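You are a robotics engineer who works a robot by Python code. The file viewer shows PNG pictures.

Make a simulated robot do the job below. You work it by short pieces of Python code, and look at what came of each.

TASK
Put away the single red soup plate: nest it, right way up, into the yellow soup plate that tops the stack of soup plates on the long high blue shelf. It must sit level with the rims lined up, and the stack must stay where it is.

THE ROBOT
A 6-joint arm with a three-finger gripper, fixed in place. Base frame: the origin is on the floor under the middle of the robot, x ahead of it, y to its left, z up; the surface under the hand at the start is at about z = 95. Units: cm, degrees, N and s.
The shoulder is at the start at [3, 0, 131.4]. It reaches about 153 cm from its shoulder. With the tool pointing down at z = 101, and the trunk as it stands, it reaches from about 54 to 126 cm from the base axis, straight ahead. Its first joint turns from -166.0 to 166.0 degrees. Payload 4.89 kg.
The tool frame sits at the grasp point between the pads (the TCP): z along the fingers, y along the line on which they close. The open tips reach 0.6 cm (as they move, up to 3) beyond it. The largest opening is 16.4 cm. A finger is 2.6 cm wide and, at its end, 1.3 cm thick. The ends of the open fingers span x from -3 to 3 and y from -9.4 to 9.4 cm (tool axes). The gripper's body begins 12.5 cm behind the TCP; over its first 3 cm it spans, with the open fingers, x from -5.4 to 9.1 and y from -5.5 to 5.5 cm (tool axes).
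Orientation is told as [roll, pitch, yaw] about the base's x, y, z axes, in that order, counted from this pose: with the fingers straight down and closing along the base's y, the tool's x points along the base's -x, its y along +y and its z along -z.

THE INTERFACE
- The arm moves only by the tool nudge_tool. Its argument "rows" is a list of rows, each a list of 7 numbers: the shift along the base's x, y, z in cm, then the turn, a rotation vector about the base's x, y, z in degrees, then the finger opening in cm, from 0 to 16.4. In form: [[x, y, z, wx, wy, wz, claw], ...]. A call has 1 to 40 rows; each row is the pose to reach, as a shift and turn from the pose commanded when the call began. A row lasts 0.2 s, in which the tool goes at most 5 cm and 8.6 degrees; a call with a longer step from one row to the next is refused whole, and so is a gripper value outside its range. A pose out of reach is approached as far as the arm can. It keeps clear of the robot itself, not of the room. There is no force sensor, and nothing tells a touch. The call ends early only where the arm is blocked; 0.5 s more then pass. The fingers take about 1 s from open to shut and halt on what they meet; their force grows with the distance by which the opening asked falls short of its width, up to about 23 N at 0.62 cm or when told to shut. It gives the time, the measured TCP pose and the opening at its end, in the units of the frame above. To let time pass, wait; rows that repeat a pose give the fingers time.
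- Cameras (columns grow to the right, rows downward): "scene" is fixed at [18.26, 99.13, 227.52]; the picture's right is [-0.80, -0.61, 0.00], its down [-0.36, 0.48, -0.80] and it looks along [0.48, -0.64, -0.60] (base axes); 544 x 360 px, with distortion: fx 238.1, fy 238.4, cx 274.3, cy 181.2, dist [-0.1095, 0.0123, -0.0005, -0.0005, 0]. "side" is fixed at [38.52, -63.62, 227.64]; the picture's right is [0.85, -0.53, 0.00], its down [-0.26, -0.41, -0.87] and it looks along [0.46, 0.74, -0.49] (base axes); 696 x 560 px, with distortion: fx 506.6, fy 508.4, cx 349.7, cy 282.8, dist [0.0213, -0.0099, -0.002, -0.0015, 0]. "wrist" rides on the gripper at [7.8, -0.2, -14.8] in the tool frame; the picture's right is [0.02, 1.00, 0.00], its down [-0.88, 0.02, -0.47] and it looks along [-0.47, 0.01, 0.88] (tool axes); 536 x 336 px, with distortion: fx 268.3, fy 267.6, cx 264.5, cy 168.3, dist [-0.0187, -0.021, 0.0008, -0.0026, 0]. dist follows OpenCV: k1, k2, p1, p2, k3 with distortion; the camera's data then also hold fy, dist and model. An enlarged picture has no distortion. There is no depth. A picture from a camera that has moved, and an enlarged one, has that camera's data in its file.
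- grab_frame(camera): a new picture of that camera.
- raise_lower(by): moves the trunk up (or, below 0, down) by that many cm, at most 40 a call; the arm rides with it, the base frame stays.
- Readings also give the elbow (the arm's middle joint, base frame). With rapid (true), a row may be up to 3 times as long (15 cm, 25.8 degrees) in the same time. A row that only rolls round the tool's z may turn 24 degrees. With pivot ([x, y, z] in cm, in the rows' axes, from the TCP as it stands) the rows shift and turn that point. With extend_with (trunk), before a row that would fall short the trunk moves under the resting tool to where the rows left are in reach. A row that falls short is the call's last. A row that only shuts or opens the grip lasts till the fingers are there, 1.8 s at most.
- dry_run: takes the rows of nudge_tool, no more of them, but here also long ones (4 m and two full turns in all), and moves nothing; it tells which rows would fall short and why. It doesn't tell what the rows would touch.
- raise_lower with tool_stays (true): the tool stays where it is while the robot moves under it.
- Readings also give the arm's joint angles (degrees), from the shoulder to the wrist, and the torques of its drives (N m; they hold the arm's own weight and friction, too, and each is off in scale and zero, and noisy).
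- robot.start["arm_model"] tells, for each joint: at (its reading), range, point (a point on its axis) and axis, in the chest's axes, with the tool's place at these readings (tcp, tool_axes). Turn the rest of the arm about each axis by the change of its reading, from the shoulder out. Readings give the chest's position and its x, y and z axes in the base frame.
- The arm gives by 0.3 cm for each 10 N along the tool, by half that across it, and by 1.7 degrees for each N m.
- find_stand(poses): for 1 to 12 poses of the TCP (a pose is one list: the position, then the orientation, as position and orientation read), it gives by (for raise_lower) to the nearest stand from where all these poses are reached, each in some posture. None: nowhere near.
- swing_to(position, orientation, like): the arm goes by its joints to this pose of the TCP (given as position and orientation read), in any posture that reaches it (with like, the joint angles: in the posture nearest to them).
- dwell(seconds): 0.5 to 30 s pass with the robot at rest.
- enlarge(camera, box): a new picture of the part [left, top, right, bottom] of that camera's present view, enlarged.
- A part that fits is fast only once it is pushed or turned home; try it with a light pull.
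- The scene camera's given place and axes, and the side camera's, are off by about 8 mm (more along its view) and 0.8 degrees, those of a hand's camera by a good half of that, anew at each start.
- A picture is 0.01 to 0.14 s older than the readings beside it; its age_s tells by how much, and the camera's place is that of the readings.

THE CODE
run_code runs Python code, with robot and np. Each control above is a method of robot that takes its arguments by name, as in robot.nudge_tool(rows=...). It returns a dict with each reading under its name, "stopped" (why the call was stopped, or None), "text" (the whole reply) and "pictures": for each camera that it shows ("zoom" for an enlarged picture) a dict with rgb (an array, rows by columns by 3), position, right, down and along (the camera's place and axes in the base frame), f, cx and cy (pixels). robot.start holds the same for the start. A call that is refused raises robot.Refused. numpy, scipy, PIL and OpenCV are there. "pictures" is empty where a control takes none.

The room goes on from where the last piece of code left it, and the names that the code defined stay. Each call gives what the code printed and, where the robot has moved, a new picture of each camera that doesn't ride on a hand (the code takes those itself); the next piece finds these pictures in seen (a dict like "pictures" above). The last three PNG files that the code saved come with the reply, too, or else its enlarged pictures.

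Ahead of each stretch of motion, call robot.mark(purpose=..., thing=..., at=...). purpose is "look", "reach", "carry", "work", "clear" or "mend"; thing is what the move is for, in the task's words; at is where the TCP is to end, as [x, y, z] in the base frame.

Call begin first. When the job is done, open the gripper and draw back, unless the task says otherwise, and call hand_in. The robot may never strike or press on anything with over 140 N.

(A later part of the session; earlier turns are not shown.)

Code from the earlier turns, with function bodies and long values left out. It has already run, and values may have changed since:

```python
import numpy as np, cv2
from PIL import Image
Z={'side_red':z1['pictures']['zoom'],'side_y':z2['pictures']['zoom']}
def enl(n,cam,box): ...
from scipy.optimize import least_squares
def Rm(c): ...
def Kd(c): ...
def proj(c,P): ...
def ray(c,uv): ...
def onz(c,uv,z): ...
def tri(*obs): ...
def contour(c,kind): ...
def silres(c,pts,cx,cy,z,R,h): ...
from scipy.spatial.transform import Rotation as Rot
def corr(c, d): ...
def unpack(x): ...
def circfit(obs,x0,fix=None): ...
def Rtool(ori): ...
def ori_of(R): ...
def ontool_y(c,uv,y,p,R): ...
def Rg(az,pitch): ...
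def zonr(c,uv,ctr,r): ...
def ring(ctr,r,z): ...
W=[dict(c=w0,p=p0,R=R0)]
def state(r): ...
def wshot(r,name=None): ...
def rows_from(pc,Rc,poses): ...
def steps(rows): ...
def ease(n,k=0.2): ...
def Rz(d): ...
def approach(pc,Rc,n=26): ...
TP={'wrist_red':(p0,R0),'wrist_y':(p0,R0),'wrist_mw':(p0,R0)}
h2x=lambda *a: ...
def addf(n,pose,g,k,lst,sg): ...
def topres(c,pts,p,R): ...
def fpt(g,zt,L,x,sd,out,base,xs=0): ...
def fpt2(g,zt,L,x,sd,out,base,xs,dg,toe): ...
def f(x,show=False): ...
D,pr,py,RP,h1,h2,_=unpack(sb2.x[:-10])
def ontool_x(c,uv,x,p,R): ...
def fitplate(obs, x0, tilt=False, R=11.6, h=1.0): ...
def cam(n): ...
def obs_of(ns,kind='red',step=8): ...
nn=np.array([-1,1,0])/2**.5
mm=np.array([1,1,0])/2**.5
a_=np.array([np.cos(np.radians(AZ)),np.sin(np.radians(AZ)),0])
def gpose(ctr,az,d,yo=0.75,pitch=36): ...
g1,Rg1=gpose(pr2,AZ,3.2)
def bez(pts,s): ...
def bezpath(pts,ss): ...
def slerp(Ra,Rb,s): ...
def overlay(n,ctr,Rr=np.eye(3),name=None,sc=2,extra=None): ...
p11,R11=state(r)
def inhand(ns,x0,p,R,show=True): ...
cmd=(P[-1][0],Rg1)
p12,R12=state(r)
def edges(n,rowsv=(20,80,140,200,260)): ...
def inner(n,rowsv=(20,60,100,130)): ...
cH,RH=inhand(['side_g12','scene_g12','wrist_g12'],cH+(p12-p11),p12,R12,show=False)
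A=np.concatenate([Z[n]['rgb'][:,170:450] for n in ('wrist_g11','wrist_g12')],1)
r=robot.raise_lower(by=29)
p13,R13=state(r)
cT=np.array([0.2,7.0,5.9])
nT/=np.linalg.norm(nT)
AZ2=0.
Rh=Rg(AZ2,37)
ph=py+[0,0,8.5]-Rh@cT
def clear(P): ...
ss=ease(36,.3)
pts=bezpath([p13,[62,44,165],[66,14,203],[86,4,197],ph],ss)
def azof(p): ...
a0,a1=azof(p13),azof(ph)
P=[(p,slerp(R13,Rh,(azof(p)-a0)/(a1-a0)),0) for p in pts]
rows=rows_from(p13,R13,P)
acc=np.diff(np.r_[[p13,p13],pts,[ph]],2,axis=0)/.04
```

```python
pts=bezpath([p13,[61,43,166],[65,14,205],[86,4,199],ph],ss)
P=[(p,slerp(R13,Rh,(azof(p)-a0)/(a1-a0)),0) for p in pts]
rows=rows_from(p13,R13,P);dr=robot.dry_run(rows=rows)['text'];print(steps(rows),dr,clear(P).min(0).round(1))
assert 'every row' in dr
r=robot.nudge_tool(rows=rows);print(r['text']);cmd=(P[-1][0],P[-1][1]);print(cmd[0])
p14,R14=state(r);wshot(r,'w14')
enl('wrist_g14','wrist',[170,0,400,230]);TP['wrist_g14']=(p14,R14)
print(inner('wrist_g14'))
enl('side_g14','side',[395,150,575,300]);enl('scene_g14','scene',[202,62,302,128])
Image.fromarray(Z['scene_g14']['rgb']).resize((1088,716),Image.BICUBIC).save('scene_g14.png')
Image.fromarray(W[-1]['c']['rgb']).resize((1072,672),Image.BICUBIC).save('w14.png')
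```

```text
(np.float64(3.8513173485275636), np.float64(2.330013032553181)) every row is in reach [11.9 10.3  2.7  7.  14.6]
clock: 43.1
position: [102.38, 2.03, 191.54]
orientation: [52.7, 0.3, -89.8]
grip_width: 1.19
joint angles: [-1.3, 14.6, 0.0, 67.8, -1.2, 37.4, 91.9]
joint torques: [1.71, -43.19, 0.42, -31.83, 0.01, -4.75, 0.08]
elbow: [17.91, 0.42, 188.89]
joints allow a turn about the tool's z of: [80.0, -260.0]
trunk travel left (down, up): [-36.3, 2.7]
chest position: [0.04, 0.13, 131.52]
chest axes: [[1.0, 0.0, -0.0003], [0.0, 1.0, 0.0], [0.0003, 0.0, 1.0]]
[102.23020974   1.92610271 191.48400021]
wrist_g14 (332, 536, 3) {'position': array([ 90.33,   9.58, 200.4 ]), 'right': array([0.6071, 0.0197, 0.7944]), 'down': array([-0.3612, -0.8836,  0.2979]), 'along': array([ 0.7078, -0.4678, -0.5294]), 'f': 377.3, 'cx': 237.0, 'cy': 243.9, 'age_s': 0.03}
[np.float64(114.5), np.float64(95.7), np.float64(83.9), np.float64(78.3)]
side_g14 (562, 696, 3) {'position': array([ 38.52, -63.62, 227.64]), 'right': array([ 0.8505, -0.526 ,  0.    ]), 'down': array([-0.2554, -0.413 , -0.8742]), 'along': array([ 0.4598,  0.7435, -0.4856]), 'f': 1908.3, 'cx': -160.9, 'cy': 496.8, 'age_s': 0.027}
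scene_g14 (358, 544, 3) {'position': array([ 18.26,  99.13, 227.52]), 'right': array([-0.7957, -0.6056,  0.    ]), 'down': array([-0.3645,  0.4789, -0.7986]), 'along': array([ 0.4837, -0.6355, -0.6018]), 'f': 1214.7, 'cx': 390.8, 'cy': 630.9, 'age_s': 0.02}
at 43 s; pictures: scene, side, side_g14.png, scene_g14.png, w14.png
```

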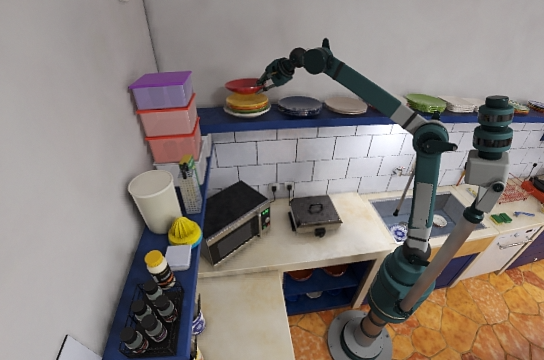

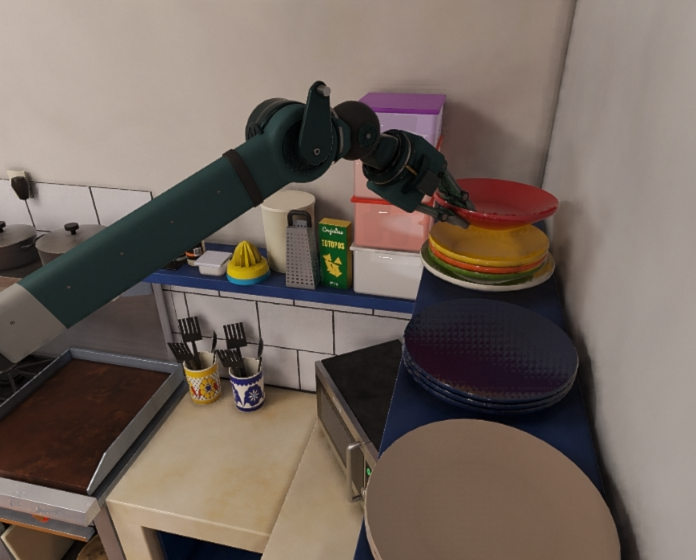

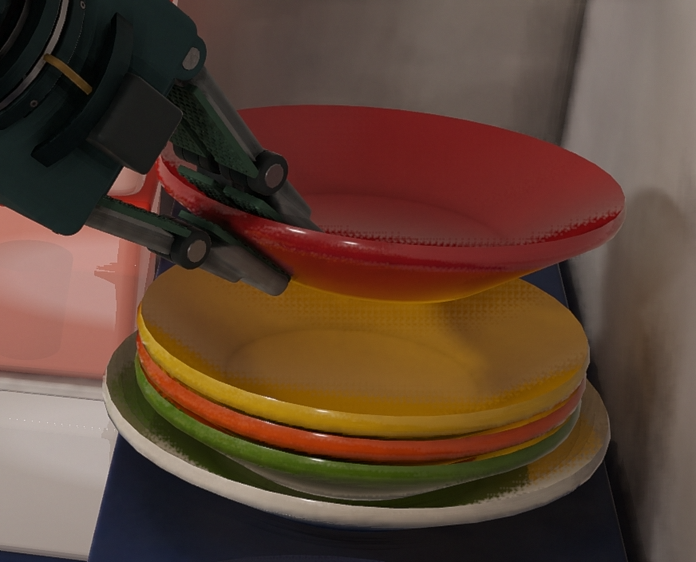

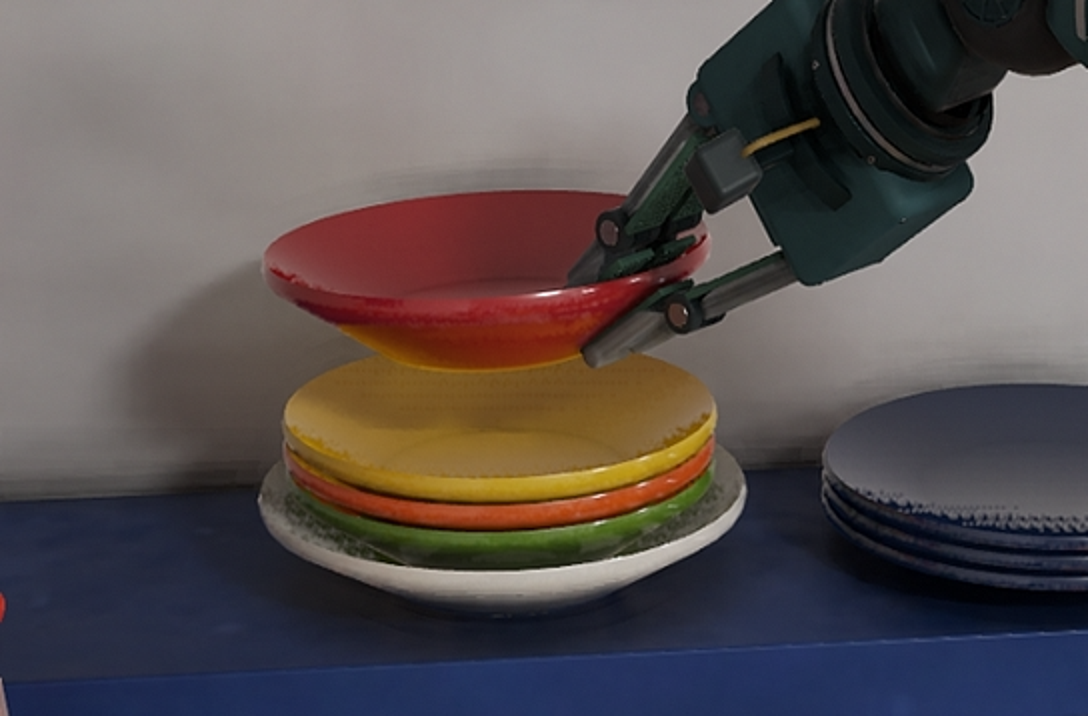

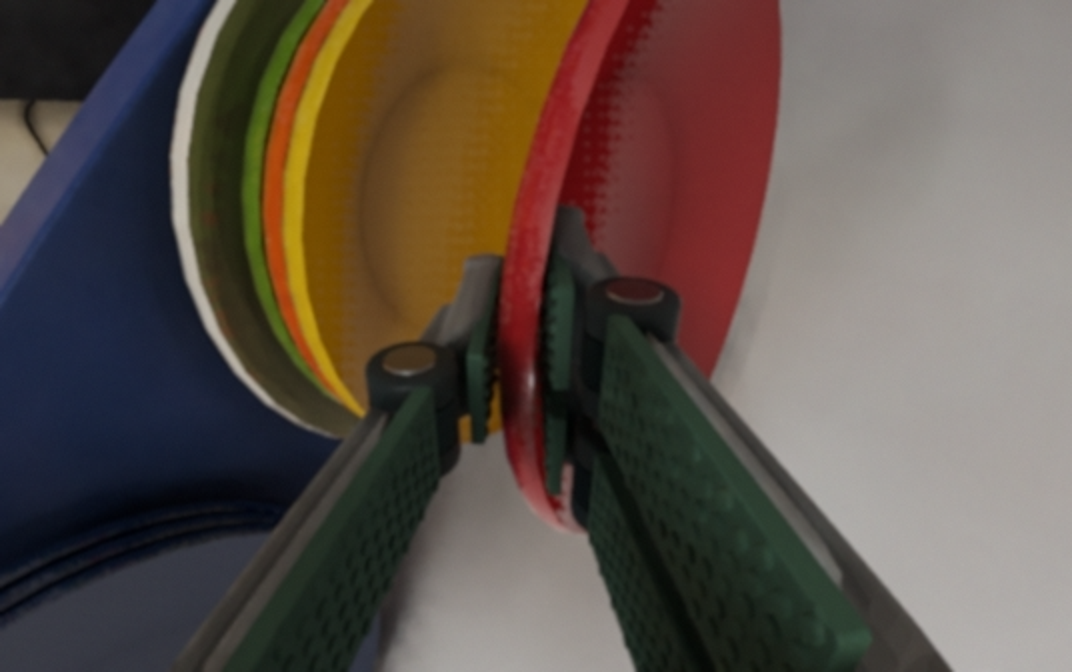

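```python
from scipy.ndimage import map_coordinates, gaussian_filter
def edgefit(ns,c0,n0,excl={},R=11.57,win=(6,3,2),fixn=False):
    x=np.r_[c0,np.degrees([-n0[1],n0[0]])]; th=np.radians(np.arange(0,360,3.))
    def pts(x,th,R=R):
        Rr=Rot.from_rotvec(np.radians([x[3],x[4],0])).as_matrix();return np.c_[R*np.cos(th),R*np.sin(th),0*th]@Rr.T+x[:3]
    for w in win:
        O=[]
        for n in ns:
            c=cam(n);im=gaussian_filter(Z[n]['rgb'].astype(float),(1,1,0));H,Wd=im.shape[:2]
            uv=proj(c,pts(x,th));tg=proj(c,pts(x,th+.01))-uv;tg/=np.linalg.norm(tg,axis=1)[:,None];nr=np.c_[-tg[:,1],tg[:,0]]
            k=np.arange(-w-1,w+1.01,.25);keep=[];obs=[]
            for i in range(len(th)):
                u,v=uv[i]
                if u<w+3 or v<w+3 or u>Wd-w-4 or v>H-w-4 or excl.get(n,lambda u,v:False)(u,v): continue
                q=uv[i]+k[:,None]*nr[i];pf=np.array([map_coordinates(im[...,ch],[q[:,1],q[:,0]],order=1) for ch in range(3)])
                g=np.linalg.norm(pf[:,4:]-pf[:,:-4],axis=0);j=np.argmax(g)
                if g[j]<2.5 or j in (0,len(g)-1): continue
                keep.append(i);obs.append(uv[i]+k[j+2]*nr[i])
            O.append((c,th[keep],np.array(obs),nr[keep]))
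        def f(x): return np.concatenate([((proj(c,pts(x,t_))-o)*nr).sum(1) for c,t_,o,nr in O]+[(x[3:]-np.degrees([-n0[1],n0[0]]))*(50 if fixn else 0)])
        s=least_squares(f,x,loss='cauchy');x=s.x
    print('  n pts',[len(o[1]) for o in O],'med res',np.median(abs(s.fun)).round(2))
    return x[:3],Rot.from_rotvec(np.radians([x[3],x[4],0])).as_matrix()
up=np.array([0,0,1.])
cY,RY=edgefit(['side_y','scene_y'],py,up);print('yellow (start pics)',cY.round(2),np.degrees(RY[:2,2]).round(2))
cY,RY=edgefit(['side_y','scene_y'],py,up,fixn=True);print('yellow level',cY.round(2))
print('pred red',(p14+R14@cT).round(2),np.degrees((R14@nT)[:2]).round(2))
ex={'side_g14':lambda u,v:u<325 and v>115+0*u or u<250,'scene_g14':lambda u,v:u>280}
cR,RR=edgefit(['side_g14','scene_g14'],p14+R14@cT,R14@nT,ex,win=(8,5,3,2));print('red',cR.round(2),np.degrees(RR[:2,2]).round(2),'in tool',((cR-p14)@R14).round(2),(RR[:,2]@R14).round(3))
Z['wrist_14']=W[-1]['c']
cYw,_=edgefit(['wrist_14'],cY,up,{'wrist_14':lambda u,v:u>183},fixn=True,win=(3,2));print('yellow wrist',cYw.round(2))
for n in ('side_g14','scene_g14'): overlay(n,cR,RR)
overlay('wrist_14',cY)
```

```text
n pts [117, 117] med res 0.49
yellow (start pics) [111.14   2.12 185.05] [ 0.06 -0.03]
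  n pts [117, 117] med res 0.49
yellow level [111.14   2.12 185.05]
pred red [111.31   2.25 193.53] [2.07 0.62]
  n pts [78, 71] med res 0.28
red [111.58   1.99 193.45] [2.88 0.21] in tool [-0.07  7.1   6.16] [ 0.009  0.825 -0.565]
  n pts [2] med res 0.0
yellow wrist [111.29   2.19 185.1 ]
at 43 s; pictures: side_g14.png, scene_g14.png, wrist_14.png
```

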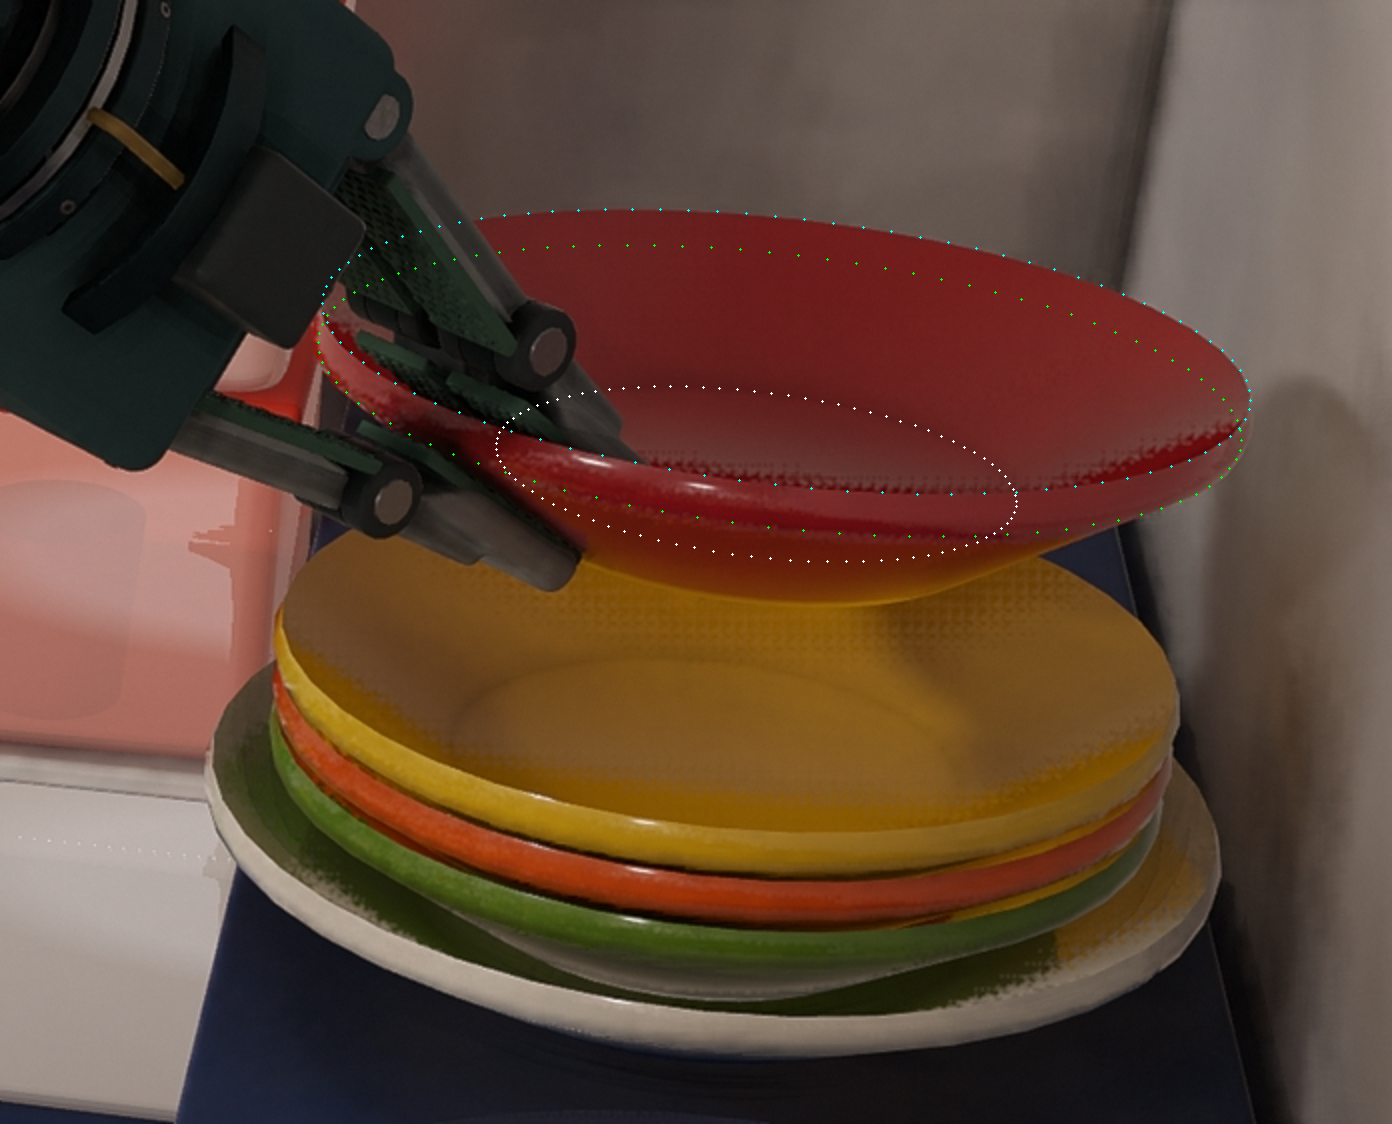

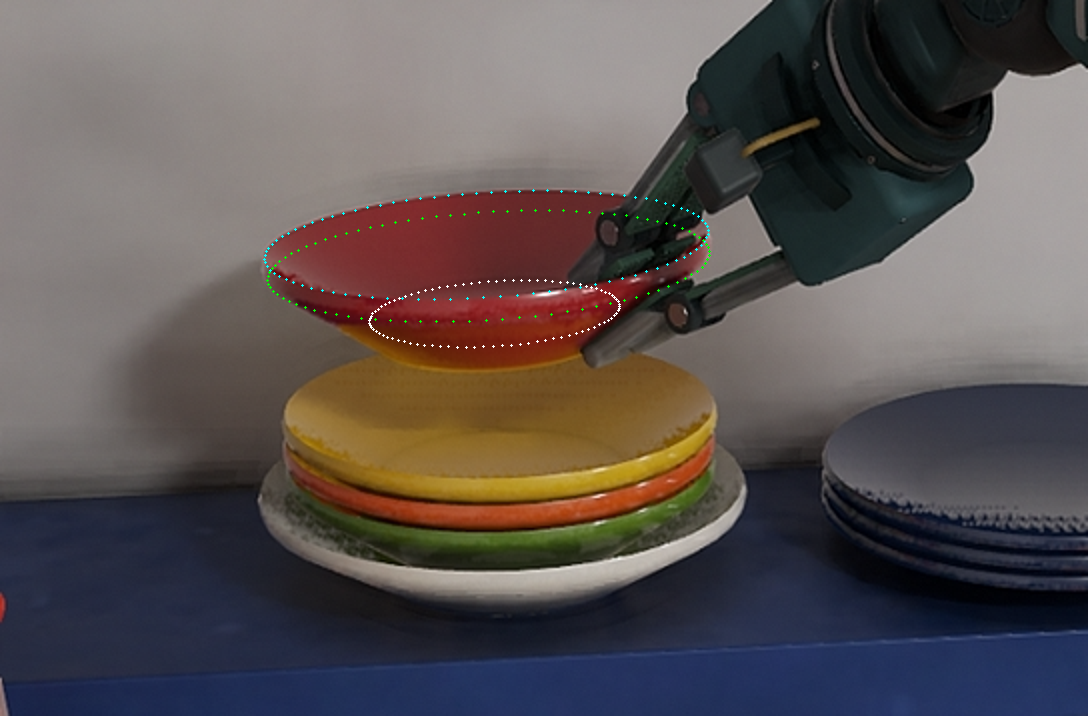

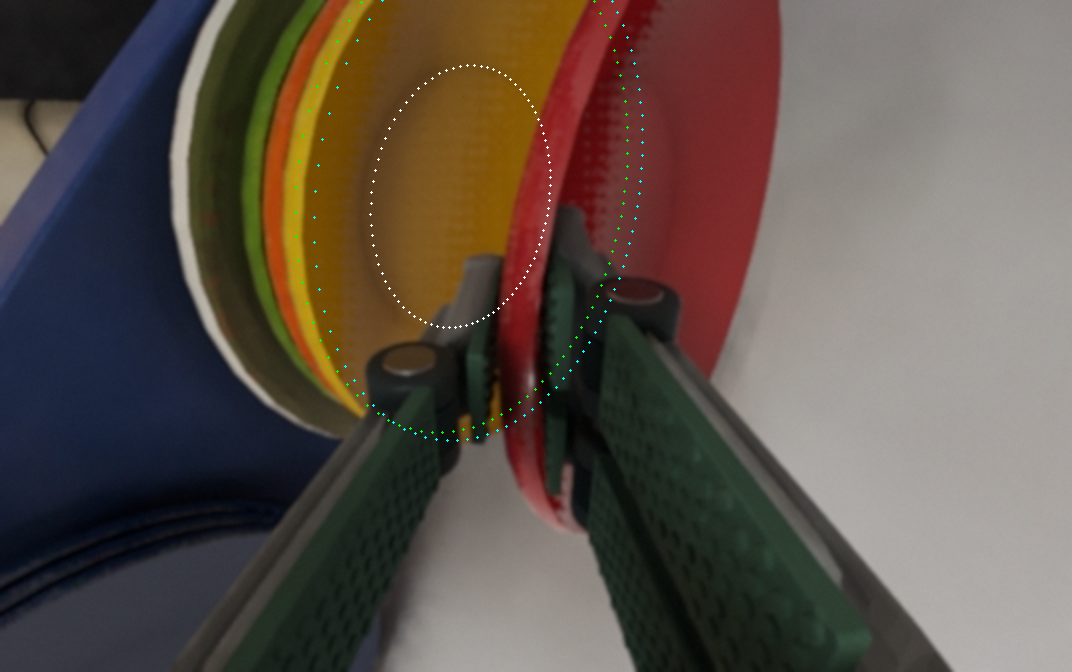

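```python
import time
def r2(a): c,s=np.cos(a),np.sin(a);return np.array([[c,-s],[s,c]])
REDP=np.array([(-11.6,0),(-11.6,-1.05),(-6.7,-4.62),(6.7,-4.62),(11.6,-1.05),(11.6,0)])
def ysurf(x,e=.28): return np.maximum(-3.6,-3.6+(abs(x)-6.65)*3.6/4.95)+e
# thumb outline relative to the inner corner of its tip: (back along the finger, depth under the pad)
TH=np.array([(0,0),(0,1.3),(2.7,1.3),(2.75,1.78),(5,2.05),(7,2.7),(8,2.75)])
def thumb(T,pitch):
    p=np.radians(pitch);b=np.array([-np.cos(p),np.sin(p)]);dn=np.array([-np.sin(p),-np.cos(p)]);return T+TH[:,:1]*b+TH[:,1:]*dn
def dens(Pn,k=30): return np.concatenate([np.linspace(a,b,k) for a,b in zip(Pn,Pn[1:])])
def gap(Pn,e):
    Q=dens(Pn);Q=Q[abs(Q[:,0])<=11.6]
    return np.min((Q[:,1]-ysurf(Q[:,0],e))*np.where(abs(Q[:,0])>6.65,.81,1)) if len(Q) else 9
Tred=np.array([-11.6+5.4*.809,-1.05-5.4*.588])
for tilt in (3,5,6,7,8,9):
  for cx in (0,-.4):
    Rr=r2(-np.radians(tilt))
    for cz in np.arange(1,5,.02):
        if gap(REDP@Rr.T+[cx,cz],.28)>=0: break
    T=Rr@Tred+[cx,cz];print(tilt,cx,round(cz,2),'thumb gap',round(gap(thumb(T,36+tilt),.2),2),T.round(2))
def sim(path,x0,mu1,mu2,e_wall,dt=2e-4):
    n=len(mu1);q=np.tile(np.array(x0,float),(n,1));v=np.zeros((n,3));com=np.array([0,-3.]);I=42.;k=981/.01;cd=150.;g=981
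    w=3.6/4.95;nw=np.array([w,1])/np.hypot(w,1);out=[];anch={}
    q[:,:2]+=r2(x0[2])@com
    def W_(pl): 
        c,s=np.cos(q[:,2]),np.sin(q[:,2]);d=pl-com;return q[:,:2]+np.c_[c*d[0]-s*d[1],s*d[0]+c*d[1]]
    def Vd(d): c,s=np.cos(q[:,2]),np.sin(q[:,2]);return np.c_[c*d[0]-s*d[1],s*d[0]+c*d[1]]
    Tp,pp=path(0);tt=0;vmax=np.zeros(n)
    while True:
        o=path(tt)
        if o is None: break
        T,pi=o;vT=(T-Tp)/dt;wT=-np.radians(pi-pp)/dt;Tp,pp=T,pi
        Fq=np.zeros((n,3));Fq[:,1]=-g
        def con(key,P,N,pen,act,mu,vo=0):
            act=act&(pen>0)&(pen<.3);a=anch.get(key,np.zeros(n))*act
            if act.any():
                rr=P-q[:,:2];vr=v[:,:2]+v[:,2:]*np.c_[-rr[:,1],rr[:,0]]-vo;N=N+0*rr;Tg=np.c_[-N[:,1],N[:,0]]
                fn=np.maximum(0,k*pen-cd*(vr*N).sum(1))*act;vt=(vr*Tg).sum(1);a=np.clip(a-k*vt*dt,-mu*fn,mu*fn);ft=np.clip(a-cd*vt,-mu*fn,mu*fn)
                Fv=N*fn[:,None]+Tg*ft[:,None];Fq[:,:2]+=Fv;Fq[:,2]+=rr[:,0]*Fv[:,1]-rr[:,1]*Fv[:,0]
            anch[key]=a
        V=[W_(p_) for p_ in REDP[1:5]]
        for i,Pv in enumerate(V):
            sg=-1 if i<2 else 1;N=nw*[-sg,1];c0=np.c_[np.full(n,6.65*sg),-3.6+e_wall]
            con(('w',i),Pv,N,-((Pv-c0)@N),abs(Pv[:,0])<=11.6,mu2)
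            if i in (1,2): con(('f',i),Pv,np.array([0,1.]),-3.32-Pv[:,1],np.ones(n,bool),mu2)
        for sg,Bv in ((-1,V[0]),(1,V[3])):
            Pv=np.c_[np.full(n,11.6*sg),e_wall];N=Vd(np.array([-sg*.589,.808]));al=((Pv-Bv)*Vd(np.array([-sg*.808,-.589]))).sum(1)
            con(('r',sg),Pv,N,((Pv-Bv)*N).sum(1),al>0,mu2)
        p=np.radians(pi);b=np.array([-np.cos(p),np.sin(p)]);N=np.array([np.sin(p),np.cos(p)]);rr=V[0]-T
        con('B',V[0],N,-(rr@N),(rr@b)>0,mu1,vT+wT*np.c_[-rr[:,1],rr[:,0]])
        N=Vd(np.array([.589,.808]));al=((T-V[0])*Vd(np.array([.808,-.589]))).sum(1)
        con('T',T+0*V[0],N,((T-V[0])*N).sum(1),al>0,mu1,vT)
        v+=Fq/[1,1,I]*dt;q+=v*dt;tt+=dt;vmax=np.maximum(vmax,-v[:,1])
    c=W_(np.zeros(2));return c[:,0],np.degrees(-q[:,2]),vmax
M1,M2,EW=[a.ravel() for a in np.meshgrid([.7,1.,1.5],[.2,.35,.5,.7,1.],[.28,0.05],indexing='ij')]
def mk(tilt,cz,pend,cl=.15):
    Rr=r2(-np.radians(tilt));T0=Rr@Tred+[0,cz];p0_=36+tilt
    T1=T0-.45*np.array([np.sin(np.radians(p0_)),np.cos(np.radians(p0_))])
    S=np.linspace(0,1,25);Ts=[];Ps=[]
    for s_ in S:
        pi=p0_+(pend-p0_)*min(1,s_*1.5);T=T1+7*s_*np.array([-.809,.588])
        if s_>0 and T[0]>-11.0: off=(cl-gap(thumb(T,pi),.2))*min(1,s_*5)
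        elif s_==0: off=0
        Ts.append(T+off*np.array([.588,.809]));Ps.append(pi)
    Ts=np.array(Ts)
    def path(t):
        if t<.25: return T0+(T1-T0)*t/.25,p0_
        if t>1.6: return None
        s_=min(1,(t-.25)/1.0);return np.array([np.interp(s_,S,Ts[:,0]),np.interp(s_,S,Ts[:,1])]),np.interp(s_,S,Ps)
    return path,[0,cz,-np.radians(tilt)],Ts,Ps
np.set_printoptions(linewidth=200,suppress=True)
for pend in (44,56,66):
    t0=time.time();path,x0,Ts,Ps=mk(8,3.0,pend);cx,ti,vm=sim(path,x0,M1,M2,EW,dt=4e-4)
    print('pend',pend,round(time.time()-t0,1));print(cx.reshape(3,10).round(2));print(ti.reshape(3,10).round(1));print(vm.max().round(0))
```

```text
3 0 1.9 thumb gap -0.99 [-7.44 -1.94]
3 -0.4 1.66 thumb gap -1.39 [-7.84 -2.18]
5 0 2.24 thumb gap -0.44 [-7.57 -1.34]
5 -0.4 1.96 thumb gap -0.89 [-7.97 -1.62]
6 0 2.42 thumb gap -0.16 [-7.63 -1.03]
6 -0.4 2.12 thumb gap -0.63 [-8.03 -1.33]
7 0 2.58 thumb gap 0.11 [-7.69 -0.73]
7 -0.4 2.3 thumb gap -0.35 [-8.09 -1.01]
8 0 2.76 thumb gap 0.38 [-7.75 -0.42]
8 -0.4 2.46 thumb gap -0.09 [-8.15 -0.72]
9 0 2.92 thumb gap 0.64 [-7.8  -0.12]
9 -0.4 2.62 thumb gap 0.17 [-8.2  -0.42]
pend 44 3.2
[[-0.01  0.25 -1.49 -1.14 -1.   -0.88 -0.32 -0.44 -0.29 -0.43]
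 [-0.01  0.25 -1.75 -1.4  -1.71 -1.4  -1.43 -1.15 -0.3  -0.45]
 [-0.01  0.23 -1.82 -1.49 -1.79 -1.48 -1.76 -1.45 -1.71 -1.39]]
[[ 0.   0.   6.2  3.6  4.3  2.5  1.5  0.7  1.4  0.7]
 [ 0.1 -0.   7.2  4.6  7.1  4.6  6.   3.6  1.4  0.8]
 [ 0.1  0.   7.5  5.   7.4  4.9  7.3  4.8  7.1  4.6]]
26.0
pend 56 2.8
[[-0.01  0.25 -1.64 -1.3  -0.38 -0.45 -0.3  -0.43 -0.28 -0.42]
 [-0.01  0.25 -1.74 -1.41 -1.7  -1.39 -1.01 -1.1  -0.29 -0.45]
 [-0.01  0.24 -1.8  -1.48 -1.76 -1.46 -1.73 -1.43 -1.69 -1.38]]
[[ 0.   0.   6.8  4.2  1.8  0.8  1.4  0.7  1.4  0.6]
 [ 0.1  0.   7.2  4.7  7.1  4.6  4.3  3.4  1.4  0.8]
 [ 0.1 -0.   7.5  4.9  7.3  4.9  7.2  4.8  7.   4.5]]
23.0
pend 66 3.3
[[-0.    0.26 -1.88 -1.46 -0.35 -0.44 -0.29 -0.43 -0.28 -0.42]
 [-0.01  0.25 -1.87 -1.46 -1.87 -1.48 -0.78 -0.91 -0.29 -0.45]
 [-0.01  0.24 -1.88 -1.47 -1.88 -1.49 -1.87 -1.49 -1.65 -1.45]]
[[ 0.  -0.   7.8  4.9  1.7  0.7  1.4  0.7  1.4  0.7]
 [ 0.1  0.   7.8  4.9  7.7  4.9  3.4  2.6  1.4  0.8]
 [ 0.1  0.   7.8  4.9  7.8  5.   7.7  5.   6.9  4.8]]
21.0
at 43 s; pictures: none, as the robot has not moved
```

```python
M1,M2,EW=[a.ravel() for a in np.meshgrid([.7,1.,1.4],[.2,.3,.4,.5,.7,1.],[.28,0.05],indexing='ij')]
def place(tilt,over,e=.28):
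    Rr=r2(-np.radians(tilt));cx=11.6+over-(Rr@REDP[4])[0]
    for cz in np.arange(1,8,.01):
        if gap(REDP@Rr.T+[cx,cz],e)>=0: break
    return np.array([cx,cz]),Rr
def mk2(tilt,over,p1,p2_,Tw=1.0,cl=.2,dg=.7):
    c,Rr=place(tilt,over);T0=Rr@Tred+c;p0_=36+tilt;B0=Rr@REDP[1]+c
    nv=lambda p:np.array([np.sin(np.radians(p)),np.cos(np.radians(p))]);fv=lambda p:np.array([np.cos(np.radians(p)),-np.sin(np.radians(p))])
    B1=B0-dg*nv(p0_)*[0,1]/np.cos(np.radians(p0_))*0.7;T1=T0-dg*nv(p0_);B1=T1-5.4*fv(p0_)
    K=[(0,T0,p0_),(.25,T1,p0_)]
    T2=B1+5.4*fv(p1);K.append((.6,T2,p1));g0=gap(thumb(T2,p1),.2)
    # end point: tip just outside the nested rim
    xe=-12.2;Te=np.array([xe,0.]);
    xs=np.linspace(T2[0],xe,13)
    for i,x_ in enumerate(xs[1:],1):
        s_=i/12;pi=p1+(p2_-p1)*s_
        z=ysurf(x_,.2)+(1.3*np.cos(np.radians(pi-36))+cl+(g0-cl)*max(0,1-s_*1.6))/.809
        K.append((.6+Tw*s_,np.array([x_,z]),pi))
    tt=[k[0] for k in K];X=np.array([np.r_[k[1],k[2]] for k in K])
    def path(t):
        if t>tt[-1]+.4: return None
        return np.array([np.interp(t,tt,X[:,0]),np.interp(t,tt,X[:,1])]),np.interp(t,tt,X[:,2])
    return path,[c[0],c[1],-np.radians(tilt)],g0,X
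for prm in [(9,.6,45,45),(10,.8,48,60),(12,.6,54,62),(12,1.2,56,62),(14,.6,60,64),(14,1.2,60,66),(16,.8,65,68)]:
    path,x0,g0,X=mk2(*prm);cx,ti,vm=sim(path,x0,M1,M2,EW,dt=4e-4)
    print(prm,'thumb gap',round(g0,2),'x0',np.round(x0,2),'v',vm.max().round(0));print(np.c_[cx.reshape(3,12).round(1),np.full(3,99),ti.reshape(3,12).round(0)])
for pit,pos in ((56,(102,2,188)),(60,(101.5,2,188.5)),(66,(98,2,190)),(66,(96,2,192))):
    print(pit,robot.dry_run(rows=rows_from(*cmd,[(np.array(pos),Rg(0,pit),1.2)]))['text'])
```

```text
(9, 0.6, 45, 45) thumb gap 0.88 x0 [ 0.91  3.41 -0.16] v 30.0
[[-1.7 -1.3 -1.5 -1.1 -0.8 -0.2  0.2  0.3  0.3  0.4  0.3  0.4 99.  11.   9.  10.   9.   8.   0.  -1.  -0.  -2.  -1.  -2.  -1. ]
 [-1.7 -1.4 -1.7 -1.4 -1.7 -1.3 -1.5 -1.1  0.3  0.4  0.4  0.4 99.  11.  10.  11.  10.  11.   9.  10.   9.  -2.  -0.  -2.  -1. ]
 [-1.8 -1.5 -1.8 -1.4 -1.7 -1.4 -1.7 -1.4 -1.6 -1.2  0.3  0.4 99.  11.  10.  11.  10.  11.  10.  11.  10.  11.   9.  -2.  -1. ]]
(10, 0.8, 48, 60) thumb gap 1.21 x0 [ 1.16  3.69 -0.17] v 33.0
[[-1.5 -1.   0.   0.2  0.3  0.4  0.4  0.5  0.5  0.6  0.5  0.6 99.  12.   9.  -0.  -0.  -2.  -1.  -2.  -1.  -2.  -1.  -2.  -1. ]
 [-1.7 -1.4 -1.7 -1.4 -1.5 -0.2  0.4  0.5  0.5  0.5  0.5  0.6 99.  13.  11.  13.  11.  12.   0.  -2.  -1.  -2.  -1.  -2.  -1. ]
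 [-1.8 -1.5 -1.7 -1.5 -1.7 -1.4 -1.7 -1.4  0.2  0.2  0.5  0.6 99.  13.  11.  13.  11.  13.  11.  13.  11.  -1.  -0.  -2.  -1. ]]
(12, 0.6, 54, 62) thumb gap 1.22 x0 [ 1.07  3.95 -0.21] v 34.0
[[-0.   0.1  0.   0.3  0.2  0.3  0.3  0.3  0.3  0.4  0.3  0.4 99.   0.  -0.  -0.   0.  -1.  -0.  -1.  -0.  -1.  -0.  -2.  -1. ]
 [-1.8 -1.5 -0.  -0.1  0.1  0.3  0.3  0.3  0.3  0.4  0.3  0.4 99.  14.  12.   0.   0.  -1.  -0.  -1.  -0.  -2.  -0.  -2.  -1. ]
 [-1.9 -1.6 -1.8 -1.6 -1.8 -1.5  0.  -0.   0.3  0.4  0.3  0.4 99.  14.  12.  14.  12.  13.  12.  -0.  -0.  -2.  -0.  -2.  -1. ]]
(12, 1.2, 56, 62) thumb gap 1.63 x0 [ 1.67  4.22 -0.21] v 33.0
[[-0.   0.   0.   0.2  0.6  0.7  0.7  0.8  0.8  0.8  0.8  0.8 99.   0.   0.  -0.   0.  -3.  -2.  -3.  -2.  -3.  -2.  -3.  -2. ]
 [-1.8 -1.5 -0.8 -0.2  0.5  0.7  0.7  0.8  0.8  0.8  0.8  0.8 99.  14.  12.   8.   0.  -2.  -2.  -3.  -2.  -3.  -2.  -3.  -2. ]
 [-1.9 -1.6 -1.8 -1.6 -1.7 -1.3  0.   0.3  0.8  0.8  0.8  0.8 99.  14.  13.  14.  12.  13.  11.  -0.  -0.  -3.  -2.  -3.  -2. ]]
(14, 0.6, 60, 64) thumb gap 1.46 x0 [ 1.2   4.3  -0.24] v 33.0
[[-0.   0.2  0.   0.3  0.2  0.3  0.3  0.3  0.3  0.4  0.3  0.4 99.   0.   0.  -0.  -0.  -1.  -0.  -1.  -0.  -2.  -0.  -2.  -1. ]
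 [-1.2 -0.8  0.   0.1  0.2  0.3  0.3  0.3  0.3  0.4  0.3  0.4 99.  10.   8.  -0.   0.  -1.  -0.  -1.  -0.  -2.  -0.  -2.  -1. ]
 [-1.9 -1.7 -1.8 -1.5 -0.7 -0.3  0.1  0.   0.3  0.4  0.3  0.4 99.  15.  13.  14.  12.   8.   0.  -0.  -0.  -2.  -0.  -2.  -1. ]]
(14, 1.2, 60, 66) thumb gap 2.02 x0 [ 1.8   4.55 -0.24] v 26.0
[[-0.1 -0.1  0.   0.2  0.6  0.7  0.7  0.8  0.8  0.8  0.8  0.8 99.   0.  -0.  -0.   0.  -3.  -2.  -3.  -2.  -3.  -2.  -3.  -2. ]
 [-1.2 -0.8  0.   0.2  0.6  0.7  0.7  0.8  0.8  0.8  0.8  0.8 99.  11.   8.  -0.   0.  -3.  -2.  -3.  -2.  -3.  -2.  -3.  -2. ]
 [-1.9 -1.6 -1.7 -1.3 -0.6 -0.1  0.5  0.5  0.8  0.8  0.8  0.8 99.  15.  13.  14.  12.   7.   0.  -2.  -1.  -3.  -2.  -3.  -2. ]]
(16, 0.8, 65, 68) thumb gap 2.0 x0 [ 1.54  4.72 -0.28] v 31.0
[[-0.   0.1  0.   0.2  0.3  0.4  0.4  0.5  0.5  0.5  0.5  0.5 99.   0.   0.  -0.  -0.  -2.  -1.  -2.  -1.  -2.  -1.  -2.  -1. ]
 [-0.   0.1  0.   0.2  0.3  0.4  0.4  0.5  0.5  0.5  0.5  0.5 99.   0.  -0.  -0.   0.  -2.  -1.  -2.  -1.  -2.  -1.  -2.  -1. ]
 [-1.7 -1.3 -0.9 -0.2  0.1  0.2  0.4  0.5  0.5  0.5  0.5  0.5 99.  14.  12.   9.   0.  -1.   0.  -2.  -1.  -2.  -1.  -2.  -1. ]]
56 every row is in reach
60 every row is in reach
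66 every row is in reach
66 every row is in reach
at 43 s; pictures: scene, side
```

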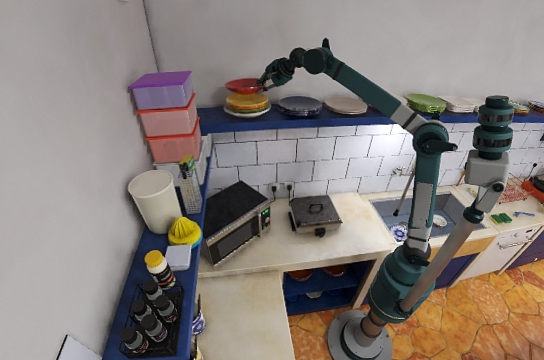

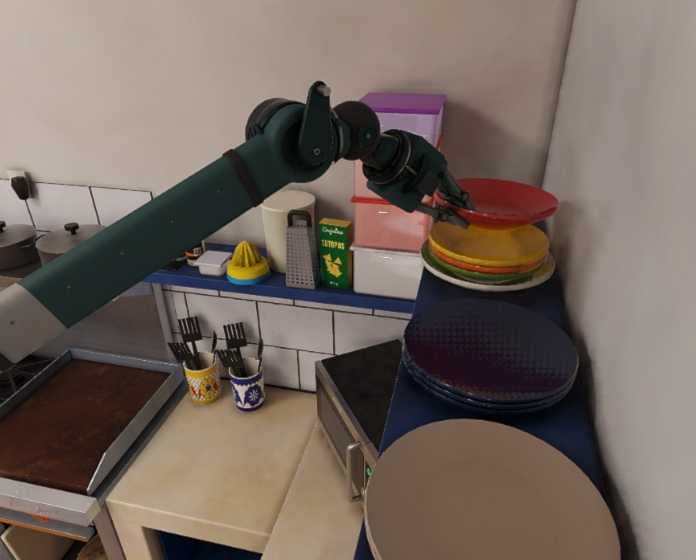

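```python
nT=(RR[:,2]@R14); cT=np.array([0.2,7.0,5.9]); delta=cR-(p14+R14@cT); Y=cY-delta; print('yellow in arm frame',Y.round(2))
dev=np.degrees(np.arcsin(-nT[2]));print('pitch at which plate is level',dev)
YP=dens(np.array([(-11.6,-3),(-11.6,.2),(-6.65,-3.4),(6.65,-3.4)]),120)
def tgap(T,pi):
    Q=dens(thumb(T,pi),25);d=np.linalg.norm(Q[:,None]-YP[None],axis=2).min()
    ins=((abs(Q[:,0])<11.6)&(Q[:,1]<ysurf(Q[:,0],.2))).any();return -d if ins else d
nv=lambda p:np.array([np.sin(np.radians(p)),np.cos(np.radians(p))]);fv=lambda p:np.array([np.cos(np.radians(p)),-np.sin(np.radians(p))])
def plan(tilt,over,p1,p2_,cl=.45):
    c,Rr=place(tilt,over);c=c+[0,.08];p0_=dev+tilt
    tcp=c-cT[1]*nv(p0_)-cT[2]*fv(p0_);T0=tcp-.6*nv(p0_)+2.45*fv(p0_)
    T1=T0-.5*nv(p0_);B1=T1-5.4*fv(p0_)
    K=[(T0,p0_,1.2),(T1,p0_,2.2)]
    for s_,g_ in ((.12,2.8),(.4,3.4),(.72,3.4),(1,3.4)):
        pi=p0_+(p1-p0_)*s_;K.append((B1+[0.1*s_,-.25*s_]+(5.4-.3*s_)*fv(pi),pi,g_))
    T2=K[-1][0];g0=tgap(T2,p1)
    xs=np.linspace(T2[0],-12.6,11)
    for i,x_ in enumerate(xs[1:],1):
        s_=i/10;pi=p1+(p2_-p1)*min(1,s_*1.6);want=cl+(g0-cl)*max(0,1-s_*2.2)
        z=3.
        while tgap(np.array([x_,z]),pi)>want and z>.8*(x_<-10)-9*(x_>=-10): z-=.03
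        K.append((np.array([x_,z]),pi,3.4))
    return c,K
def simK(c,tilt,K,lag=0):
    tt=np.r_[0,.12,.5+.2*np.arange(len(K)-2)];X=np.array([np.r_[T+g/2*nv(pi),pi,g] for T,pi,g in K])
    t2=np.r_[0,.3,tt[2:]]
    def path(t):
        if t>tt[-1]+.4: return None
        pi=np.interp(t,t2,X[:,2]);g=np.interp(t if t<.3 else max(.3,t-lag),np.r_[0,.12,.3,tt[2:]],np.r_[X[:2,3],X[1:,3]])
        return np.array([np.interp(t,t2,X[:,0]),np.interp(t,t2,X[:,1])])-g/2*nv(pi),pi
    return sim(path,[c[0],c[1],-np.radians(tilt)],M1,M2,EW,dt=4e-4)
for prm in ((15,.5,64,70),(16,.6,66,72)):
    c,K=plan(*prm);cx,ti,vm=simK(c,prm[0],K,.25)
    print(prm,c.round(2),'v',vm.max().round(0));print(np.c_[cx.reshape(3,12).round(1),np.full(3,99),ti.reshape(3,12).round(0)])
    print(np.array([np.r_[T,pi,g,tgap(T,pi)] for T,pi,g in K]).round(2).T)
def toposes(K,Y):
    o=[]
    for T,pi,g in K:
        t2_=T+g/2*nv(pi)-2.45*fv(pi);o.append((Y+[t2_[0],-cT[0],t2_[1]],Rg(0,pi),g))
    return o
print(robot.dry_run(rows=rows_from(*cmd,toposes(K,Y)))['text'])
```

```text
yellow in arm frame [110.87   2.39 185.13]
pitch at which plate is level 34.41771037840995
(15, 0.5, 64, 70) [1.17 4.55] v 20.0
[[-0.   0.1  0.   0.2  0.4  0.4  0.4  0.5  0.4  0.5  0.3  0.4 99.   0.  -0.  -0.   0.  -2.  -1.  -2.  -1.  -2.  -1.  -1.  -0. ]
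 [-0.   0.2  0.   0.2  0.4  0.4  0.4  0.5  0.4  0.5  0.4  0.4 99.   0.  -0.  -0.  -0.  -2.  -1.  -2.  -1.  -2.  -1.  -2.  -1. ]
 [-2.2 -2.  -0.1 -0.2  0.2  0.3  0.3  0.4  0.4  0.5  0.4  0.5 99.  12.  11.   0.  -0.  -1.   0.  -1.  -0.  -2.  -1.  -2.  -1. ]]
[[ -6.85  -7.23  -7.37  -7.69  -8.07  -8.41  -8.83  -9.25  -9.66 -10.08 -10.5  -10.92 -11.34 -11.76 -12.18 -12.6 ]
 [  2.23   1.9    1.79   1.56   1.34   1.17   1.17   1.17   1.17   1.17   1.08   0.9    0.78   0.78   0.78   0.78]
 [ 49.42  49.42  51.17  55.25  59.92  64.    64.96  65.92  66.88  67.84  68.8   69.76  70.    70.    70.    70.  ]
 [  1.2    2.2    2.8    3.4    3.4    3.4    3.4    3.4    3.4    3.4    3.4    3.4    3.4    3.4    3.4    3.4 ]
 [  3.17   2.68   2.52   2.17   1.81   1.51   1.28   1.04   0.81   0.57   0.43   0.42   0.46   0.6    0.82   1.16]]
(16, 0.6, 66, 72) [1.34 4.72] v 19.0
[[-0.   0.   0.   0.2  0.4  0.5  0.5  0.5  0.5  0.6  0.4  0.4 99.   0.  -0.  -0.   0.  -2.  -1.  -2.  -1.  -2.  -1.  -2.  -1. ]
 [-0.   0.1  0.   0.2  0.4  0.5  0.5  0.5  0.5  0.6  0.5  0.5 99.   0.   0.  -0.  -0.  -2.  -1.  -2.  -1.  -2.  -1.  -2.  -1. ]
 [-1.4  0.3  0.1  0.2  0.2  0.4  0.4  0.5  0.5  0.6  0.5  0.5 99.   6.   0.  -0.   0.  -1.  -0.  -2.  -1.  -2.  -1.  -2.  -1. ]]
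[[ -6.72  -7.1   -7.25  -7.6   -8.01  -8.37  -8.79  -9.21  -9.64 -10.06 -10.48 -10.91 -11.33 -11.75 -12.18 -12.6 ]
 [  2.54   2.22   2.11   1.87   1.64   1.47   1.38   1.32   1.23   1.17   1.05   0.9    0.78   0.78   0.78   0.78]
 [ 50.42  50.42  52.29  56.65  61.64  66.    66.96  67.92  68.88  69.84  70.8   71.76  72.    72.    72.    72.  ]
 [  1.2    2.2    2.8    3.4    3.4    3.4    3.4    3.4    3.4    3.4    3.4    3.4    3.4    3.4    3.4    3.4 ]
 [  3.5    3.02   2.85   2.49   2.1    1.8    1.49   1.2    0.9    0.61   0.44   0.45   0.47   0.6    0.82   1.16]]
would fall short: row 6, 7, 8, 9, 10, 11, 12, 13, 14, 15, 16 (row 6: the arm is stretched; short by 0.2 cm and 4.0 degrees; no clear posture reaches the last pose from here; it does with the tool turned by [0.0, -15.0, 0.0] degrees about the base axes; with extend_with the robot looks for a place from which the rows are in reach)
at 43 s; pictures: scene, side
```

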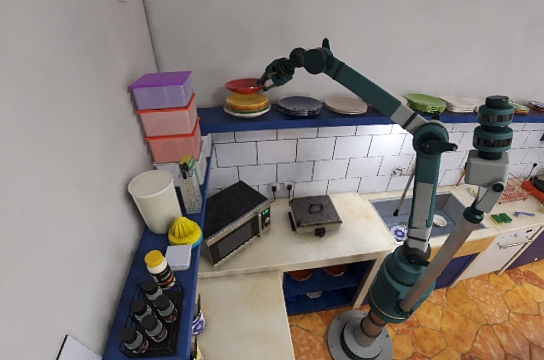

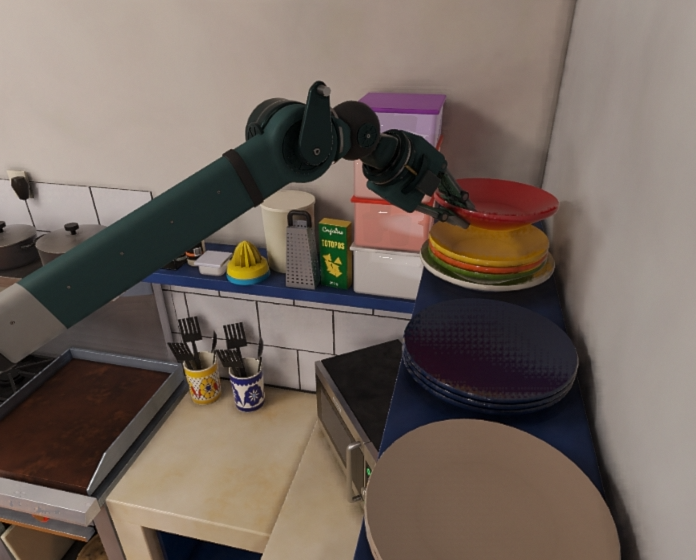

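```python
for prm in ((12,.35,58,64),(13,.35,60,65),(11,.35,58,65),(13,.35,62,67)):
    c,K=plan(*prm);cx,ti,vm=simK(c,prm[0],K,.25)
    print(prm,c.round(2),'v',vm.max().round(0));print(np.c_[cx.reshape(3,12).round(1),np.full(3,99),ti.reshape(3,12).round(0)])
    print(np.array([np.r_[T,pi,g,tgap(T,pi)] for T,pi,g in K]).round(2).T)
    print(robot.dry_run(rows=rows_from(*cmd,toposes(K,Y)))['text'])
    print(' +2deg:',robot.dry_run(rows=rows_from(*cmd,toposes([(T,pi+2,g) for T,pi,g in K],Y)))['text'])
```

```text
(12, 0.35, 58, 64) [0.82 3.95] v 21.0
[[-0.   0.2  0.   0.2  0.3  0.3  0.3  0.4  0.3  0.4  0.2  0.3 99.   0.  -0.  -0.   0.  -1.  -0.  -1.  -0.  -2.  -0.  -1.  -0. ]
 [-2.4 -2.1  0.   0.1  0.2  0.3  0.3  0.3  0.3  0.4  0.3  0.3 99.  11.   9.  -0.  -0.  -1.  -0.  -1.  -0.  -2.  -0.  -1.  -0. ]
 [-2.4 -2.1 -2.4 -2.1 -2.4 -2.1  0.  -0.   0.2  0.3  0.3  0.4 99.  11.   9.  11.   9.  11.   9.  -0.  -0.  -1.  -0.  -1.  -0. ]]
[[ -7.06  -7.42  -7.53  -7.79  -8.08  -8.34  -8.77  -9.2   -9.62 -10.05 -10.47 -10.9  -11.32 -11.75 -12.17 -12.6 ]
 [  1.21   0.87   0.77   0.57   0.36   0.2    0.42   0.63   0.87   1.11   1.23   1.02   0.81   0.78   0.78   0.78]
 [ 46.42  46.42  47.81  51.05  54.76  58.    58.96  59.92  60.88  61.84  62.8   63.76  64.    64.    64.    64.  ]
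 [  1.2    2.2    2.8    3.4    3.4    3.4    3.4    3.4    3.4    3.4    3.4    3.4    3.4    3.4    3.4    3.4 ]
 [  2.21   1.72   1.58   1.29   0.97   0.71   0.65   0.57   0.53   0.48   0.44   0.43   0.43   0.59   0.82   1.16]]
every row is in reach
 +2deg: every row is in reach
(13, 0.35, 60, 65) [0.88 4.14] v 22.0
[[-0.   0.2  0.   0.2  0.3  0.3  0.3  0.4  0.3  0.4  0.2  0.3 99.   0.  -0.  -0.  -0.  -1.  -0.  -1.  -0.  -2.  -1.  -1.  -0. ]
 [ 0.1 -2.1  0.1  0.2  0.2  0.3  0.3  0.3  0.3  0.4  0.3  0.4 99.  -0.  10.  -0.   0.  -1.  -0.  -1.  -0.  -2.  -0.  -1.  -0. ]
 [-2.4 -2.2 -2.4 -2.2 -2.4 -2.1  0.1  0.1  0.3  0.3  0.3  0.4 99.  11.  10.  11.  10.  11.  10.  -1.   0.  -1.  -0.  -1.  -0. ]]
[[ -7.05  -7.42  -7.53  -7.81  -8.13  -8.42  -8.84  -9.26  -9.67 -10.09 -10.51 -10.93 -11.35 -11.76 -12.18 -12.6 ]
 [  1.54   1.2    1.1    0.89   0.67   0.51   0.66   0.81   0.99   1.14   1.2    0.99   0.81   0.78   0.78   0.78]
 [ 47.42  47.42  48.93  52.45  56.48  60.    60.8   61.6   62.4   63.2   64.    64.8   65.    65.    65.    65.  ]
 [  1.2    2.2    2.8    3.4    3.4    3.4    3.4    3.4    3.4    3.4    3.4    3.4    3.4    3.4    3.4    3.4 ]
 [  2.49   2.     1.85   1.54   1.2    0.93   0.82   0.7    0.61   0.49   0.44   0.43   0.45   0.59   0.82   1.16]]
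every row is in reach
 +2deg: every row is in reach
(11, 0.35, 58, 65) [0.76 3.77] v 21.0
[[-0.   0.2  0.   0.2  0.3  0.3  0.3  0.4  0.3  0.4  0.2  0.3 99.   0.   0.  -0.  -0.  -1.  -0.  -1.  -0.  -2.  -0.  -1.  -0. ]
 [-2.4 -2.1 -0.  -0.1  0.2  0.3  0.3  0.3  0.3  0.4  0.3  0.3 99.  11.   9.   0.  -0.  -1.  -0.  -1.  -0.  -2.  -0.  -1.  -0. ]
 [-2.4 -2.1 -2.4 -2.1 -2.4 -2.1 -2.4 -2.1  0.2  0.2  0.3  0.3 99.  11.   9.  11.   9.  11.   9.  11.   9.  -1.  -0.  -1.  -0. ]]
[[ -7.07  -7.43  -7.54  -7.82  -8.13  -8.42  -8.83  -9.25  -9.67 -10.09 -10.51 -10.93 -11.34 -11.76 -12.18 -12.6 ]
 [  0.89   0.54   0.44   0.22  -0.01  -0.19   0.12   0.42   0.75   1.08   1.2    0.99   0.81   0.78   0.78   0.78]
 [ 45.42  45.42  46.93  50.45  54.48  58.    59.12  60.24  61.36  62.48  63.6   64.72  65.    65.    65.    65.  ]
 [  1.2    2.2    2.8    3.4    3.4    3.4    3.4    3.4    3.4    3.4    3.4    3.4    3.4    3.4    3.4    3.4 ]
 [  1.92   1.42   1.3    0.98   0.63   0.35   0.37   0.37   0.4    0.44   0.43   0.43   0.44   0.59   0.82   1.16]]
every row is in reach
 +2deg: every row is in reach
(13, 0.35, 62, 67) [0.88 4.14] v 21.0
[[-0.   0.2  0.   0.2  0.3  0.3  0.3  0.4  0.3  0.4  0.2  0.3 99.   0.  -0.  -0.  -0.  -1.  -0.  -1.  -0.  -2.  -1.  -1.  -0. ]
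 [-0.  -0.1  0.1  0.3  0.3  0.3  0.3  0.4  0.3  0.4  0.3  0.4 99.   0.   0.  -0.  -0.  -1.  -0.  -1.  -0.  -2.  -0.  -1.  -0. ]
 [-2.4 -2.2 -2.3 -2.2 -0.  -0.1  0.1  0.1  0.3  0.3  0.3  0.4 99.  12.  10.  12.  10.   0.   0.  -1.  -0.  -1.  -0.  -1.  -0. ]]
[[ -7.05  -7.42  -7.55  -7.87  -8.24  -8.57  -8.98  -9.38  -9.78 -10.18 -10.59 -10.99 -11.39 -11.79 -12.2  -12.6 ]
 [  1.54   1.2    1.09   0.84   0.6    0.42   0.6    0.78   0.99   1.17   1.14   0.93   0.78   0.78   0.78   0.78]
 [ 47.42  47.42  49.17  53.25  57.92  62.    62.8   63.6   64.4   65.2   66.    66.8   67.    67.    67.    67.  ]
 [  1.2    2.2    2.8    3.4    3.4    3.4    3.4    3.4    3.4    3.4    3.4    3.4    3.4    3.4    3.4    3.4 ]
 [  2.49   2.     1.83   1.47   1.09   0.79   0.71   0.62   0.56   0.49   0.45   0.43   0.45   0.61   0.83   1.16]]
every row is in reach
 +2deg: would fall short: row 9, 10, 11, 12, 13 (row 9: the arm is stretched; short by 0.4 cm and 1.0 degrees; another posture of the arm reaches the last pose; with extend_with the robot looks for a place from which the rows are in reach)
at 43 s; pictures: scene, side
```

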